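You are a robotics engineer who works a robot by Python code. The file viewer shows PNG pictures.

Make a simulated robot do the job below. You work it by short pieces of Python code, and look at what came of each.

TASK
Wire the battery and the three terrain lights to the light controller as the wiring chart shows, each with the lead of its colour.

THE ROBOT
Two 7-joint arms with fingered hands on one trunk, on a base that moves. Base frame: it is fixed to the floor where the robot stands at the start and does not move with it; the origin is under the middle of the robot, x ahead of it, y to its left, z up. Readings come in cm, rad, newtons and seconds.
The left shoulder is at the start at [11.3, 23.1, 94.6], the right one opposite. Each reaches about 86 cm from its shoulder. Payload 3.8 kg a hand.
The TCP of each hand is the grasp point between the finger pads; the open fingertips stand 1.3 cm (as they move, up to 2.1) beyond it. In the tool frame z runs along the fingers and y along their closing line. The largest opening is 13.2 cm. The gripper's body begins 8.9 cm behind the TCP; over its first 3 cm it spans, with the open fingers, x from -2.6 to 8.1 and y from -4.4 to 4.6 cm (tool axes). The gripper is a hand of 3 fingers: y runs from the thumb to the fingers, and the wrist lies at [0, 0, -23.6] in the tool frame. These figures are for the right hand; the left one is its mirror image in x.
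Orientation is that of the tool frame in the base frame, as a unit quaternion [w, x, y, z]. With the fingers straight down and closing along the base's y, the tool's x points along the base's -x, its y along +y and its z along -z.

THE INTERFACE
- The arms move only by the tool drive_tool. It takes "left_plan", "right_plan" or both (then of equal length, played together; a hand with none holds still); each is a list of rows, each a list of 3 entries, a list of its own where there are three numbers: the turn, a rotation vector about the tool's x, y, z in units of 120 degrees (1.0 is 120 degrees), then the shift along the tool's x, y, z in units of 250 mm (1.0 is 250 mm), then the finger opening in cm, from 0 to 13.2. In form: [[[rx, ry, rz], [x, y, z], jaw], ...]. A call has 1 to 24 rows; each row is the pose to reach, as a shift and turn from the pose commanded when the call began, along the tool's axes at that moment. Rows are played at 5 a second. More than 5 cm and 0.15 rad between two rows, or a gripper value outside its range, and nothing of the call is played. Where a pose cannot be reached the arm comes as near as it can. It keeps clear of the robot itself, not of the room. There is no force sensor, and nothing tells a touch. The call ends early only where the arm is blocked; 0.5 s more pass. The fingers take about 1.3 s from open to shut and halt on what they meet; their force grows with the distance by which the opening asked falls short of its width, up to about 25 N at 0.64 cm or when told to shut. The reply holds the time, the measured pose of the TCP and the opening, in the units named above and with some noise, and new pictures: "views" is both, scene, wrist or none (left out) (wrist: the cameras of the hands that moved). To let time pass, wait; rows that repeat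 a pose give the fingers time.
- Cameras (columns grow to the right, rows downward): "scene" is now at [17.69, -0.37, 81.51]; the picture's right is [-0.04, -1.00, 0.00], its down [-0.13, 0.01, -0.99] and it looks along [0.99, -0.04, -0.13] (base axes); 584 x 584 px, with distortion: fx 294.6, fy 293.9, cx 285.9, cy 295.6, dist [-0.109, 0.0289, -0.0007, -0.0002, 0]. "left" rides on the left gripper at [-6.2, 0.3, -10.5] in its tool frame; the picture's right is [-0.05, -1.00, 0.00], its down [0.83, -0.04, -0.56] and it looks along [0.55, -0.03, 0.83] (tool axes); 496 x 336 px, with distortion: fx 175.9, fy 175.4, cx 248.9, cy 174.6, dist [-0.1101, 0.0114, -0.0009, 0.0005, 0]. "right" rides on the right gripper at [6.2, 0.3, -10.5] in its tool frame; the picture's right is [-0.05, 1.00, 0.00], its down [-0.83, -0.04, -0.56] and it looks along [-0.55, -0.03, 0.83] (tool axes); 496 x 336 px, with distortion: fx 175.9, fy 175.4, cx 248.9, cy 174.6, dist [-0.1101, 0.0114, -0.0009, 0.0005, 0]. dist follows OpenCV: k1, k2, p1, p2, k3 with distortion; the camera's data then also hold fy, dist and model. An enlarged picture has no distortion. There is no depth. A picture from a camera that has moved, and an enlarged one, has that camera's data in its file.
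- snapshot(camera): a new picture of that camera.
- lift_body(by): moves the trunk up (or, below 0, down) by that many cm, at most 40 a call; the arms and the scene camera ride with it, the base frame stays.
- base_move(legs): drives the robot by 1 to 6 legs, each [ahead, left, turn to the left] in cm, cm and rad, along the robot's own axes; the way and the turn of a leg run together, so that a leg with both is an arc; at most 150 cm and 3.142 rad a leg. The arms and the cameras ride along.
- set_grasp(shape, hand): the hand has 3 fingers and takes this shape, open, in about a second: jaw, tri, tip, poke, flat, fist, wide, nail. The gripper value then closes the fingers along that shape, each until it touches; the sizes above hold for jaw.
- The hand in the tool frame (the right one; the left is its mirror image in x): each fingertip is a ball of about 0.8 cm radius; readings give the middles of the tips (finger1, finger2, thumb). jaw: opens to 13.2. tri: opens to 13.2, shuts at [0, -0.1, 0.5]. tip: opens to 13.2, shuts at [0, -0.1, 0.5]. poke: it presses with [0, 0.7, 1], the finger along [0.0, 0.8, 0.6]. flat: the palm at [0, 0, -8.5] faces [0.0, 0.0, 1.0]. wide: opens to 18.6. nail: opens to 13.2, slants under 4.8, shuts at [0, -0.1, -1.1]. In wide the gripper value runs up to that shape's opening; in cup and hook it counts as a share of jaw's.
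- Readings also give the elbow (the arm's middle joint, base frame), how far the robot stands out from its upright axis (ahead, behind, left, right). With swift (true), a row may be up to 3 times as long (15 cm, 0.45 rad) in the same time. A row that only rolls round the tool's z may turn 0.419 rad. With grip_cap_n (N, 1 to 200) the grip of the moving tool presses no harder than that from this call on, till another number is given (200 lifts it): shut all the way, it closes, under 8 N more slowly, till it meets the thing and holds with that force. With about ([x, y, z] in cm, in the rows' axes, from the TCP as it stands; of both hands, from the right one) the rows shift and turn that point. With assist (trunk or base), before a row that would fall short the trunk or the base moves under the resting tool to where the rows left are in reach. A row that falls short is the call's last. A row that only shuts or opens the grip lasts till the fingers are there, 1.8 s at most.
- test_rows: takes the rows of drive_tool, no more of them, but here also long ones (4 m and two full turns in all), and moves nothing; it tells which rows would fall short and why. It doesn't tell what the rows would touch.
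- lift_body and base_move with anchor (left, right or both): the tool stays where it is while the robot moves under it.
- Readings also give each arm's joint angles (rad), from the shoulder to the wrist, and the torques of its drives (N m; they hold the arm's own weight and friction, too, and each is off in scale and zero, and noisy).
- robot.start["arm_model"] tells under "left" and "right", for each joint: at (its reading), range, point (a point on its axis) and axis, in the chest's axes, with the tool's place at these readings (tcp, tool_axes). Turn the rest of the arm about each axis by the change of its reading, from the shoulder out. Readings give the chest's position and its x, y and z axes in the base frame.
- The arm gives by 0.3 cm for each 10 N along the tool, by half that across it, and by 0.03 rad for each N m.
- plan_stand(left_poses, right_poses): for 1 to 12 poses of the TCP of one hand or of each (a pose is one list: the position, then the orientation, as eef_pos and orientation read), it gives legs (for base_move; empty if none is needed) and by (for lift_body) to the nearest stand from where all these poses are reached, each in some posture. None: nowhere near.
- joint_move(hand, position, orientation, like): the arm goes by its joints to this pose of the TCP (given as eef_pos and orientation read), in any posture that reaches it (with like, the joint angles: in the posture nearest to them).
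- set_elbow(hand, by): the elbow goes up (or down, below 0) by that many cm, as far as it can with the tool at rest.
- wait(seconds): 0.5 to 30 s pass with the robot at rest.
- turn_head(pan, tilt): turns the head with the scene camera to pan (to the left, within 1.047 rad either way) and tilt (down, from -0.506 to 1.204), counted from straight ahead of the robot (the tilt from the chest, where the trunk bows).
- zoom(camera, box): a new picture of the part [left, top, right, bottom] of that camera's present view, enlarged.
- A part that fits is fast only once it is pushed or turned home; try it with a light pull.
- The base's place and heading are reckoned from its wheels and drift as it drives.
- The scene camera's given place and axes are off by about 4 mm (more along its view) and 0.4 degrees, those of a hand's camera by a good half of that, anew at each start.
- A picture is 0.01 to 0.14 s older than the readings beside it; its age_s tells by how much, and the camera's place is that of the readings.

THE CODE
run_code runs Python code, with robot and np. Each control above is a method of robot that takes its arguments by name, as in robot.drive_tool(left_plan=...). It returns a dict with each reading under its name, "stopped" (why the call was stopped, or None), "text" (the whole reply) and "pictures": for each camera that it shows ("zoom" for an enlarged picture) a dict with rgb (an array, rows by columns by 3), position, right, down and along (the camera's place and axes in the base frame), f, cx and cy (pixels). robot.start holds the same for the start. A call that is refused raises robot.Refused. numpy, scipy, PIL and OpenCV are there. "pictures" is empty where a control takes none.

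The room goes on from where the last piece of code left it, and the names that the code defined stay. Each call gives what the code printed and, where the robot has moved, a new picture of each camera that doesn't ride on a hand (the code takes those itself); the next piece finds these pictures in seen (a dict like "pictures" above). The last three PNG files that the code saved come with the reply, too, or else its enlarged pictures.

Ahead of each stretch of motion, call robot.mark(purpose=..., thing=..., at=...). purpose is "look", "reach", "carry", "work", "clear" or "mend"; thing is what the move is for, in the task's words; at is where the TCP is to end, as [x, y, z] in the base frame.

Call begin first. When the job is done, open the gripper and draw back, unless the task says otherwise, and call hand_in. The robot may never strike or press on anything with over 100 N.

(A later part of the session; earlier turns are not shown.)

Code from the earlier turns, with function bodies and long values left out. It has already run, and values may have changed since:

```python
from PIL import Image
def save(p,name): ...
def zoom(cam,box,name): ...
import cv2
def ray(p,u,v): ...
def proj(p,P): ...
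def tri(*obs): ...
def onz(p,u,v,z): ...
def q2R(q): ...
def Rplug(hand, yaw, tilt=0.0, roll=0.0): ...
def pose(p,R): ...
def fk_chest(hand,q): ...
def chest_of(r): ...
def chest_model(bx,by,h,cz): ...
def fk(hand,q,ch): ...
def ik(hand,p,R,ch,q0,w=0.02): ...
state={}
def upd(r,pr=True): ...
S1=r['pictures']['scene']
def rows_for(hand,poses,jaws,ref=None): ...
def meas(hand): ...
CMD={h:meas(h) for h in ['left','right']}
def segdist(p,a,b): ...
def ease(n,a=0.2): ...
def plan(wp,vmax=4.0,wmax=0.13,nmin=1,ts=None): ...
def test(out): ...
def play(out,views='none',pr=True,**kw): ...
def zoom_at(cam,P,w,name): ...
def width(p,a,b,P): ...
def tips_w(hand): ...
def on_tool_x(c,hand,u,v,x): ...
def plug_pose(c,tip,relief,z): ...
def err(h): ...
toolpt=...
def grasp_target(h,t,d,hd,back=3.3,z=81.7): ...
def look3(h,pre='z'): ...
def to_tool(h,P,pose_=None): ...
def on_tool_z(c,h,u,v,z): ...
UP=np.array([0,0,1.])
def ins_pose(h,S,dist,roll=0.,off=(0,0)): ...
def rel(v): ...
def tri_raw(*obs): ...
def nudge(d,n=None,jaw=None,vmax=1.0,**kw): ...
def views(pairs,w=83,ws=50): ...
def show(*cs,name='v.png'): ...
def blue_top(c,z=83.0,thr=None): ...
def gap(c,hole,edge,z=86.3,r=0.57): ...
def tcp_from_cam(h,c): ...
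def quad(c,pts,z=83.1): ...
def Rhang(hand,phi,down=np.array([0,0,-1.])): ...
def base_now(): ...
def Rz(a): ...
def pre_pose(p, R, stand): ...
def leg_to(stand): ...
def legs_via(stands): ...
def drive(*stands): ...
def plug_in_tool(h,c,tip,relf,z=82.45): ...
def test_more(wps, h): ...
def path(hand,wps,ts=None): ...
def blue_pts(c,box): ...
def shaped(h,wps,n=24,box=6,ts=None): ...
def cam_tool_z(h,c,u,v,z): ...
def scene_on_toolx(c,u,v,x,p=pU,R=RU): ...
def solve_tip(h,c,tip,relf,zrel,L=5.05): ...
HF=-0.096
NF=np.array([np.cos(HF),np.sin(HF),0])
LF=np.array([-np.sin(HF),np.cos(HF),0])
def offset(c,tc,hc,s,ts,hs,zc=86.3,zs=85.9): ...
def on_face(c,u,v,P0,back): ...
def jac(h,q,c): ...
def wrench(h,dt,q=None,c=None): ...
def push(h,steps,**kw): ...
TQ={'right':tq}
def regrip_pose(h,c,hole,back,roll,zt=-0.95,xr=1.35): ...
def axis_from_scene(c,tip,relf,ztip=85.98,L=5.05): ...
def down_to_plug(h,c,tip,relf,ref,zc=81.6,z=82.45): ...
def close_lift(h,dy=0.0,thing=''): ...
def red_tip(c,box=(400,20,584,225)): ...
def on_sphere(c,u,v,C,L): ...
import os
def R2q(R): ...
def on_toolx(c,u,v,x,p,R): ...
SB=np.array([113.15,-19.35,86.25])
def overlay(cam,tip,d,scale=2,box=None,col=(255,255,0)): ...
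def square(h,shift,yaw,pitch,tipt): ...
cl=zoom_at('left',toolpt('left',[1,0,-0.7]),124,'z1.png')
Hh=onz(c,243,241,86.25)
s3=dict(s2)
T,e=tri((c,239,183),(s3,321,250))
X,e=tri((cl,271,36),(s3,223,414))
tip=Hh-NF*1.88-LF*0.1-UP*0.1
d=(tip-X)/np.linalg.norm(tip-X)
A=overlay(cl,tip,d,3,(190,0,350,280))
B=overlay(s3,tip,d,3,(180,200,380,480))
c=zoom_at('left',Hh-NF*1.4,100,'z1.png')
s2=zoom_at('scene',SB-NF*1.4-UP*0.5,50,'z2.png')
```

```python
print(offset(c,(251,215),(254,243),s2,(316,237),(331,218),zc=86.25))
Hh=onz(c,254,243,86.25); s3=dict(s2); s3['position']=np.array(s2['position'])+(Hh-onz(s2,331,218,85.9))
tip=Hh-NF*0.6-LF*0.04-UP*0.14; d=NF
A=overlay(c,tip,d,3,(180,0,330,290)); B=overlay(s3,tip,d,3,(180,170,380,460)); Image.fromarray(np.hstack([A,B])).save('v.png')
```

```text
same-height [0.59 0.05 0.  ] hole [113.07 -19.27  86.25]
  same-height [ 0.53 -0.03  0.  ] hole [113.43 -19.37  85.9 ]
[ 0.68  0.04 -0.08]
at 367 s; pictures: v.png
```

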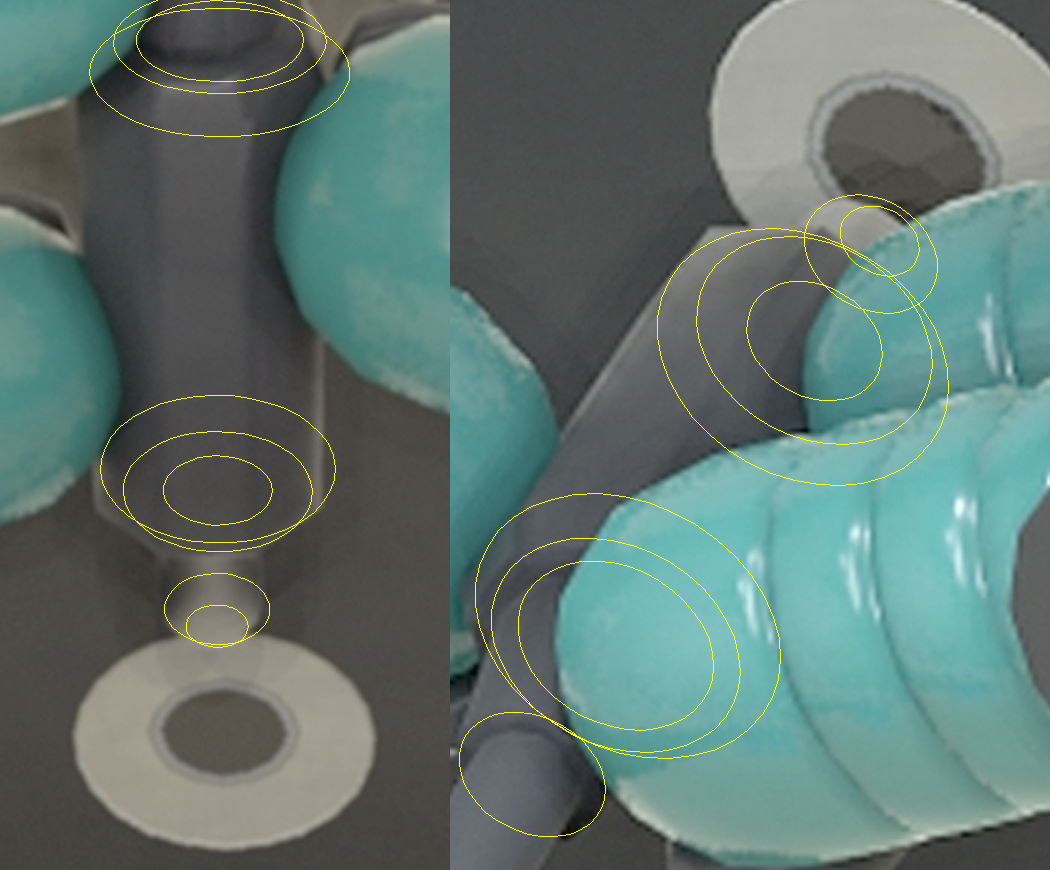

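```python
TQ['left']=np.array(state['left_joint torques'])
push('left',[(0.3,0.06,0.15),(0.55,0.06,0.15),(0.85,0.06,0.15),(1.12,0.06,0.16)])
c=zoom_at('left',Hh-NF*1.6,124,'z1.png'); s2=zoom_at('scene',SB-NF*1.4-UP*0.5,50,'z2.png')
```

```text
left [110.39 -19.61  85.57] err [-0.35 -0.16 -0.07] F [ 5.28  0.2  -1.03] gap 0.47 None
at 368 s; pictures: scene, z1.png, z2.png
```

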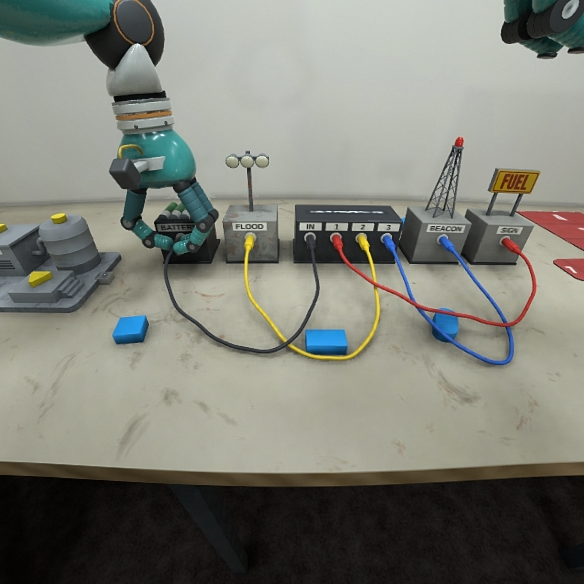

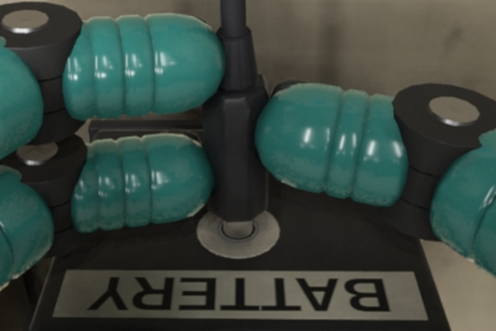

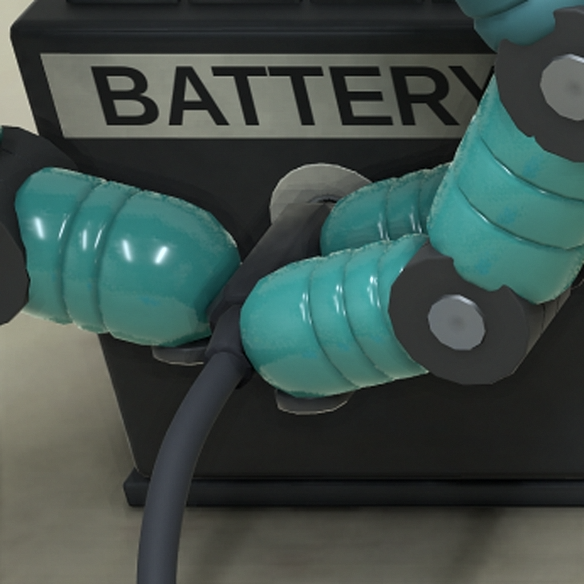

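```python
print(gap(c,(238,227),(238,221),z=86.25,r=0.47))
push('left',[(0.1,0,0),(0.32,0,0.02),(0.55,0,0.04),(0.78,0,0.05),(1.0,0,0.05)],grip_cap_n=10)
c=zoom_at('left',Hh-NF*1.6,124,'z1.png'); s2=zoom_at('scene',SB-NF*1.4-UP*0.5,50,'z2.png')
```

```text
(array([ 0.55,  0.  , -0.47]), array([112.95, -19.39,  86.25]))
left [111.05 -19.62  85.56] err [-0.69 -0.11 -0.13] F [11.81  0.46 -0.81] gap 0.31 None
at 370 s; pictures: scene, z1.png, z2.png
```

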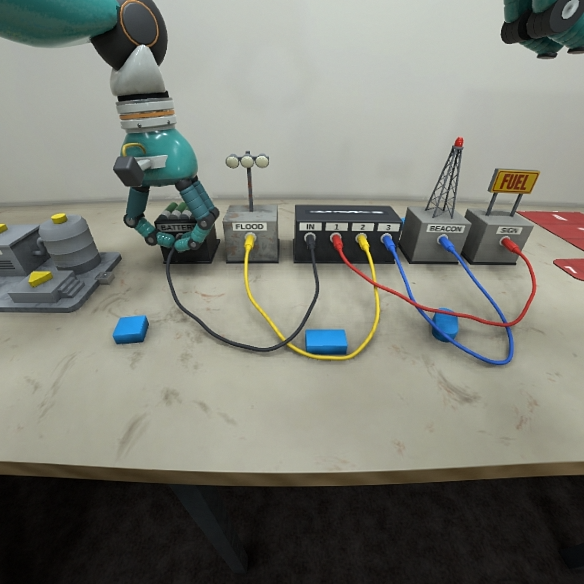

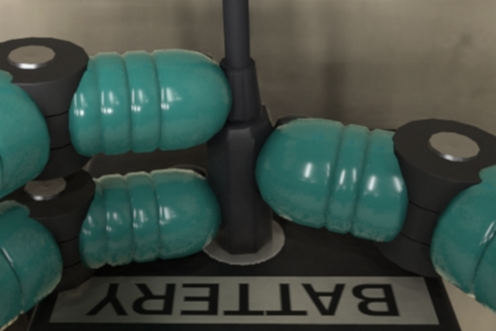

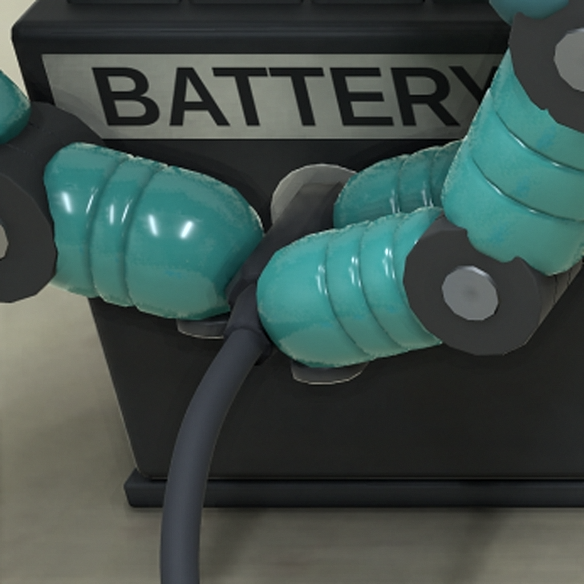

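```python
g_,hole=gap(c,(242,235),(242,253),z=86.25,r=0.47); print(g_,hole,rel(hole-onz(c,238,62,86.25+0.25)))
push('left',[(-0.45,0,-0.03),(-0.88,0,-0.06)])
c=zoom_at('left',Hh-NF*1.6,124,'z1.png'); s2=zoom_at('scene',SB-NF*1.4-UP*0.5,50,'z2.png')
```

```text
[-0.04 -0.   -0.47] [112.99 -19.34  86.25] [ 3.53  0.07 -0.25]
left [110.97 -19.57  85.58] err [ 0.1  -0.07 -0.05] F [-3.54  0.83  0.64] gap 0.27 None
at 370 s; pictures: scene, z1.png, z2.png
```

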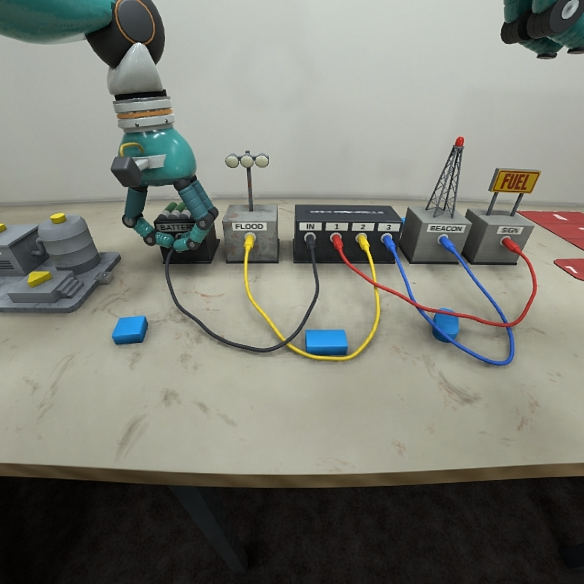

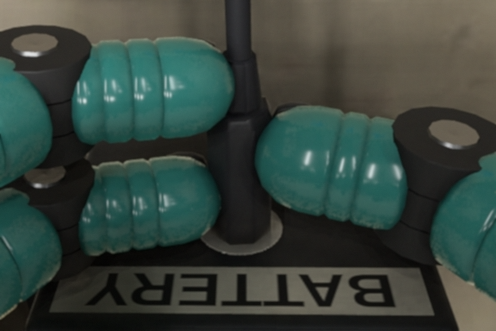

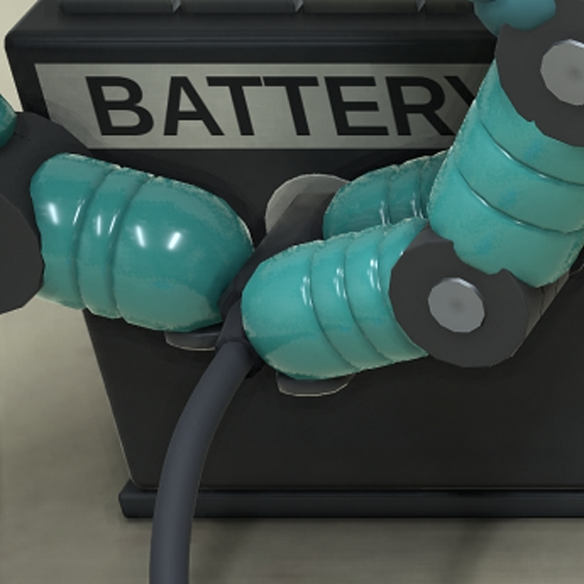

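```python
robot.mark(purpose='clear',thing='black lead, plug in BATTERY',at=[94,-9,106])
p0,R0_=CMD['left']
play({'left':[(p0+NF*0.15,R0_,2.4)]},pr=False)
p0,R0_=CMD['left']
W={'left':[(p0+np.array([-0.7,0,3.0]),R0_,2.4),(p0+np.array([-5,2,10]),Rplug('left',HF),3.0),(np.array([94,-9,106.]),Rplug('left',HF),4.0)]}
out=plan(W,vmax=3.0,wmax=0.12)
if test(out): r=play(out)
za=zoom_at('scene',[111,-29,86],170,'z1.png'); zb_=zoom_at('scene',[109,-55,86],170,'z2.png'); zk=zoom_at('scene',[95,-36.5,82.5],80,'z3.png')
```

```text
13 rows: every row is in reach
left fingertips at the last pose, as now bent (base frame): [[92.5, -10.9, 107.1], [94.9, -11.1, 107.1], [94.1, -7.0, 107.2]]
left [93.84, -9.24, 106.08] plugdir [ 0.995 -0.098 -0.   ] z [ 0.     0.004 -1.   ] gap 3.81 q [1.829, 1.431, -1.312, 2.155, 1.92, -1.564, -0.452] elb [81.2, 17.64, 128.82]
right [93.99, -51.05, 106.07] plugdir [ 0.995 -0.1    0.002] z [ 0.002 -0.002 -1.   ] gap 2.29 q [2.157, 1.248, -1.724, 2.004, 1.998, -1.375, -0.468] elb [75.81, -74.35, 134.27]
t 374.1 stopped None base [55.68, -29.41, -0.09] chest [54.72, -28.88, 117.35]
left err [-0.16 -0.24  0.08] [ 0.004 -0.    -0.002] tips [[-1.15, 2.69, -0.97], [1.15, 2.87, -1.09], [0.04, -2.96, -1.13]]
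at 374 s; pictures: scene, z1.png, z2.png, z3.png
```

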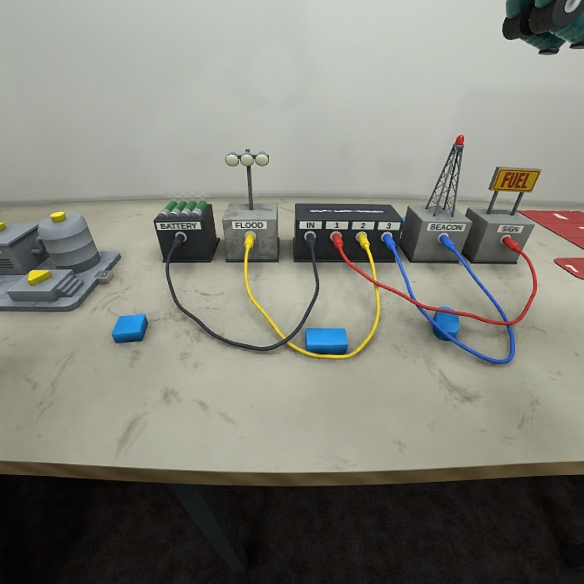

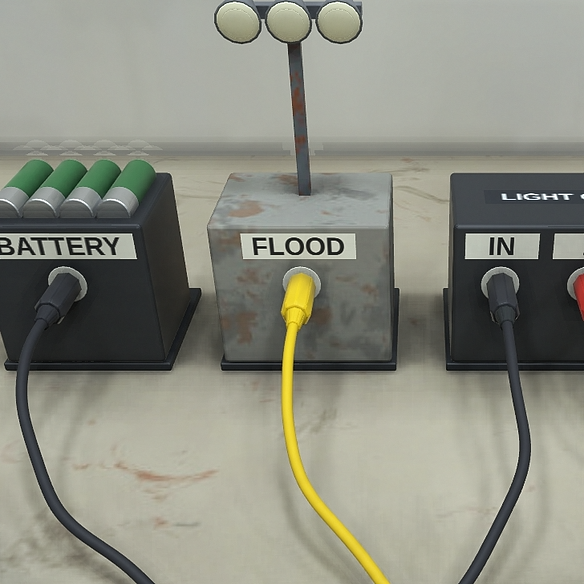

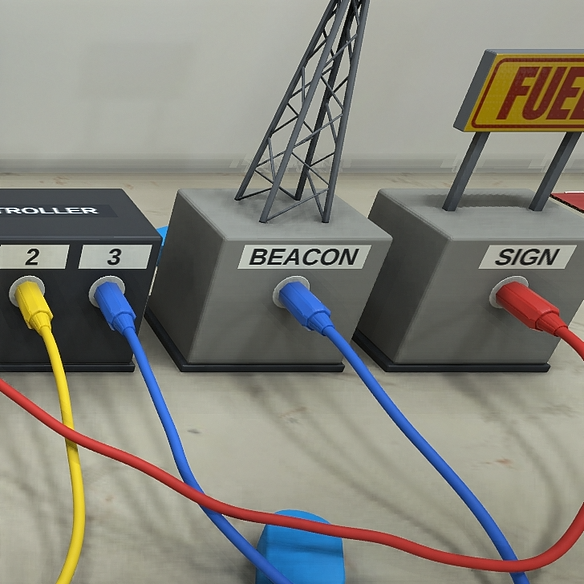

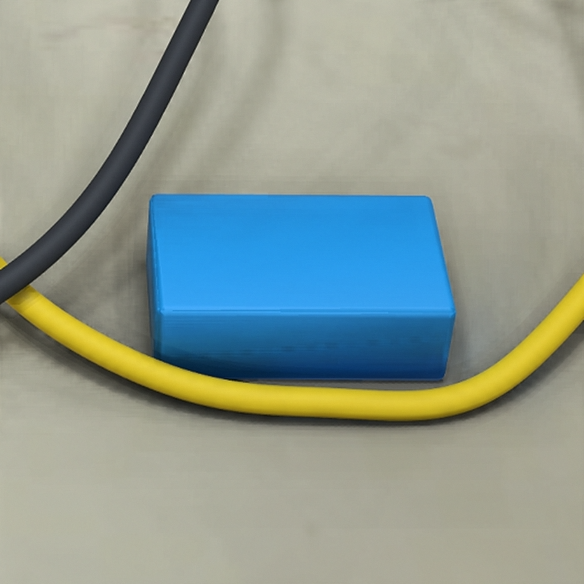

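```python
print('now',quad(zk,[(152,194),(432,196),(456,315),(157,311)]))
print(type(S1),S1['rgb'].shape,S1['position'],S1['f'])
u,v=proj(S1,[93.9,-37,83]); print(u,v)
u0,v0=int(u)-40,int(v)-40
im=cv2.resize(S1['rgb'][max(v0,0):v0+80,max(u0,0):u0+80],None,fx=9,fy=9,interpolation=cv2.INTER_CUBIC); Image.fromarray(im).save('z1.png'); print(u0,v0)
print(blue_top(S1))
ims=[]
for nm,P in [('BAT',(113.4,-19.35)),('FLOOD',(112.5,-29.2)),('IN',(111.75,-37.4)),('1',(111.35,-41)),('2',(111,-44.6)),('3',(110.65,-48.2)),('BEACON',(109.9,-56.5)),('SIGN',(109,-66.3))]:
    cz=zoom_at('scene',np.array([P[0]-1.8,P[1],85.9]),50,'t.png'); im=(255*(cz['rgb']/255.)**0.7).astype(np.uint8).copy()
    ims.append(cv2.resize(im,(380,380)))
os.remove('t.png')
Image.fromarray(np.vstack([np.hstack(ims[:4]),np.hstack(ims[4:])])).save('v.png')
```

```text
now (array([ 95.16, -36.6 ]), -96.0, np.float64(3.99), np.float64(2.29))
<class 'dict'> (584, 584, 3) [ 75.13 -31.27 104.33] 294.6
327.5989522359003 351.26578379862707
287 311
[(95.8, -50.6, 2.4, 4.9, 59.4), (98.6, -16.4, 3.1, 2.9, 4.6), (93.9, -37.0, 2.6, 4.1, 20.6)]
at 374 s; pictures: z1.png, v.png
```

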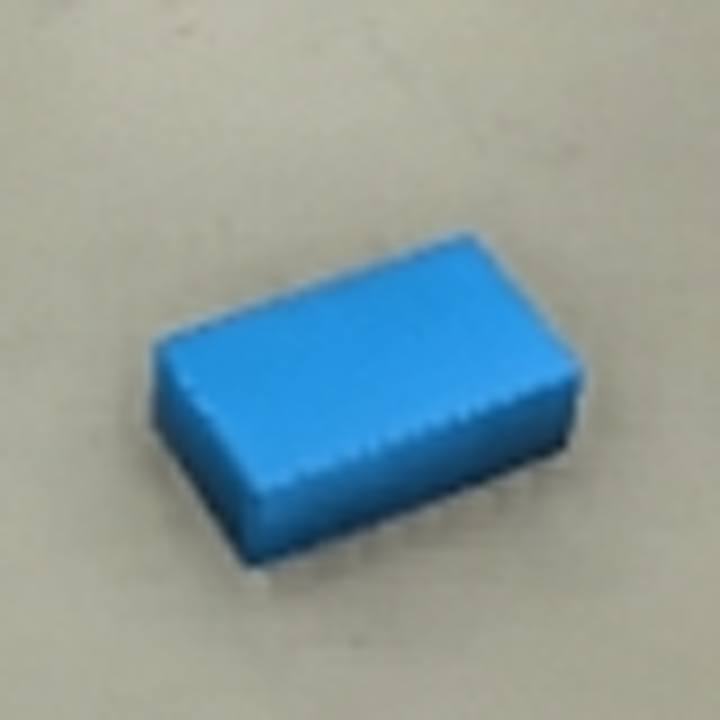

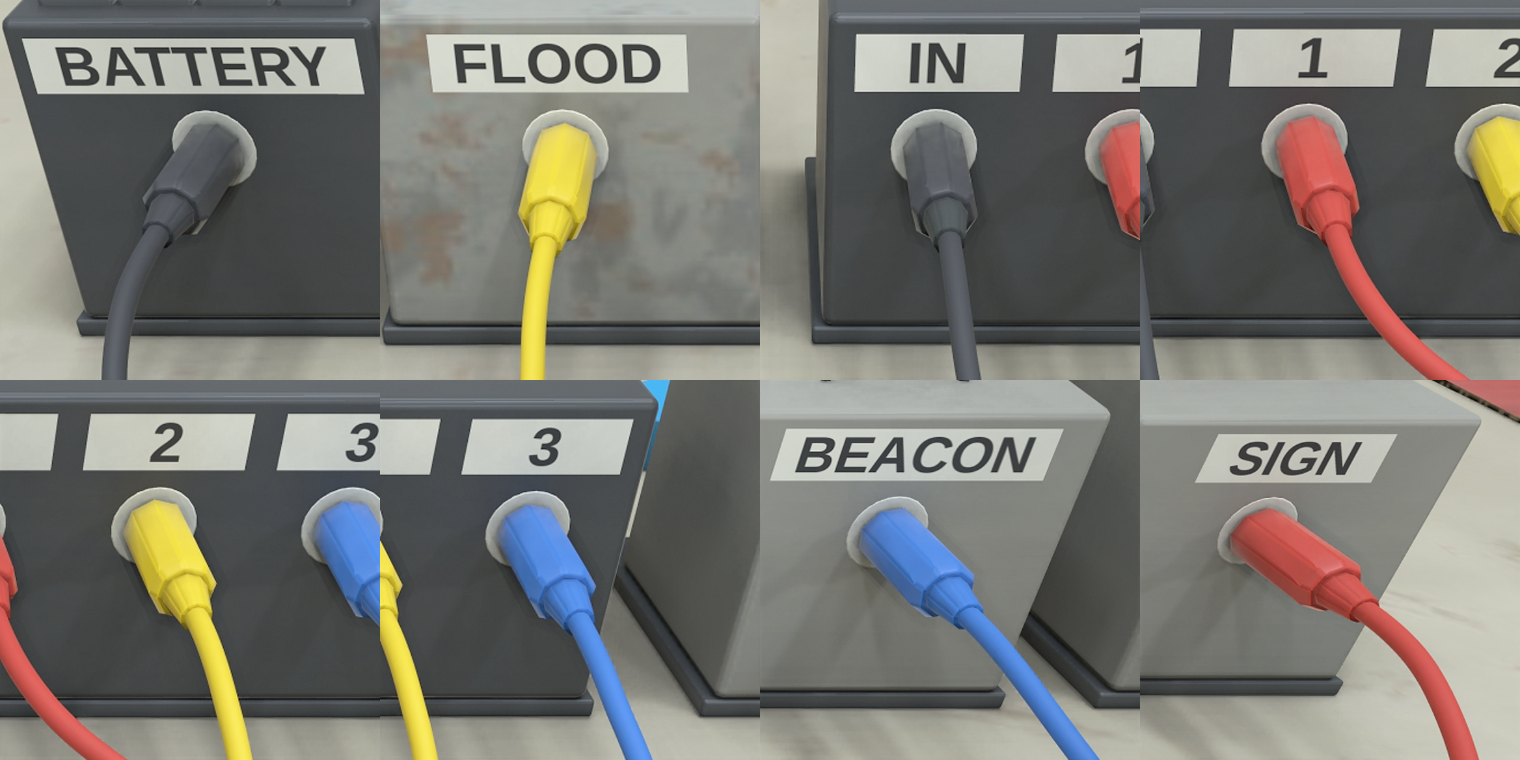

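```python
pts=[(u0+x/9-0.5,v0+y/9-0.5) for x,y in [(155,343),(468,230),(585,375),(258,497)]]
print('first',quad(S1,pts))
sc=robot.snapshot(camera='scene')['pictures']['scene']
print('now pieces',blue_top(sc))
Image.fromarray(np.vstack([cv2.resize(S1['rgb'][130:400],None,fx=2,fy=2,interpolation=cv2.INTER_CUBIC),cv2.resize(sc['rgb'][130:400],None,fx=2,fy=2,interpolation=cv2.INTER_CUBIC)])).save('z1.png')
cr=robot.snapshot(camera='right')['pictures']['right']; cl=robot.snapshot(camera='left')['pictures']['left']
Image.fromarray(cv2.resize(np.hstack([cl['rgb'][::-1,::-1],cr['rgb'][::-1,::-1]]),None,fx=1.5,fy=1.5)).save('z2.png')
print(S1['right'],sc['right'])
```

```text
first (array([ 93.94, -36.99]), -70.5, np.float64(3.99), np.float64(2.38))
now pieces [(109.0, -49.6, 1.3, 16.9, 77.6), (106.2, -59.0, 1.4, 20.9, 78.4), (93.9, -51.3, 9.6, 5.9, 64.0), (98.7, -15.9, 3.3, 3.1, 7.7), (95.1, -36.5, 4.0, 2.7, 84.4)]
[-0.09  -0.996  0.   ] [-0.09  -0.996  0.   ]
at 374 s; pictures: z1.png, z2.png
```

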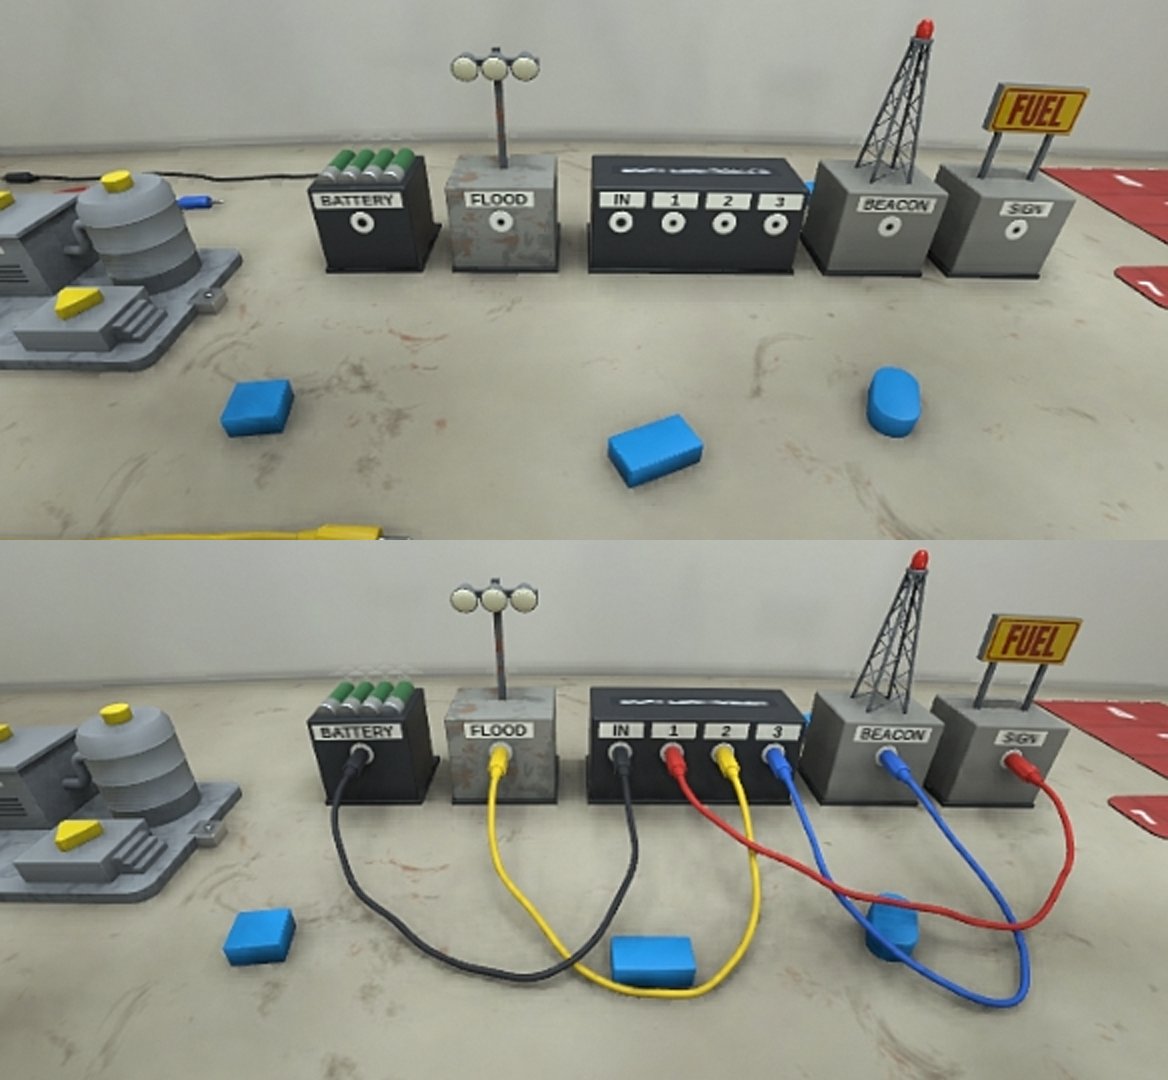

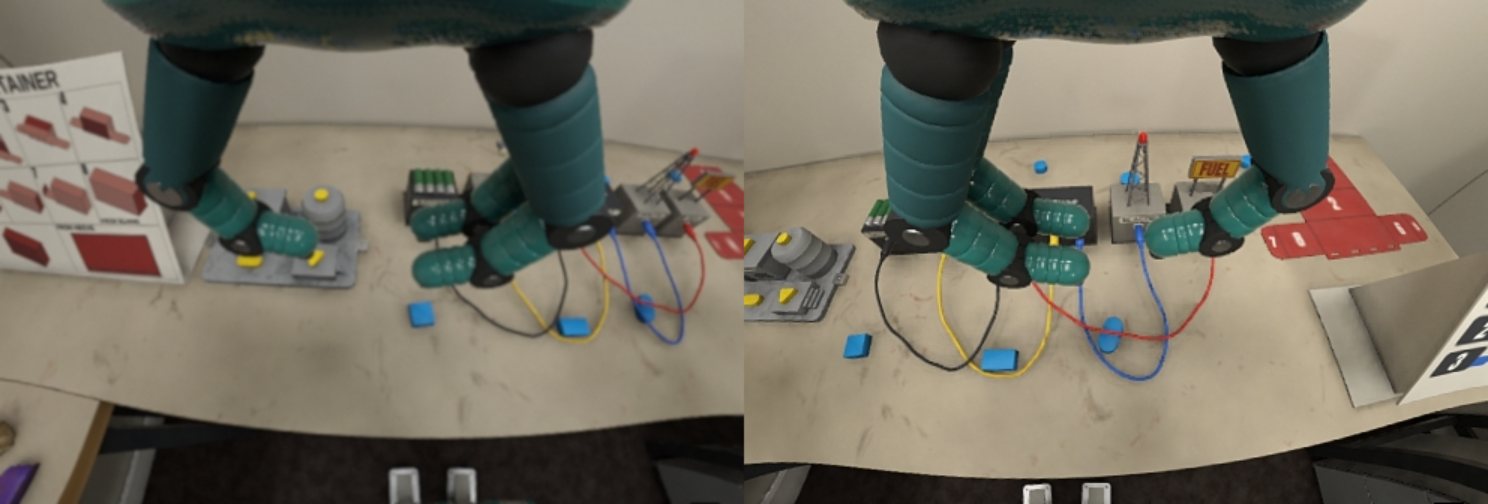

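Request:
hand_in()

```text
Handed in.
```

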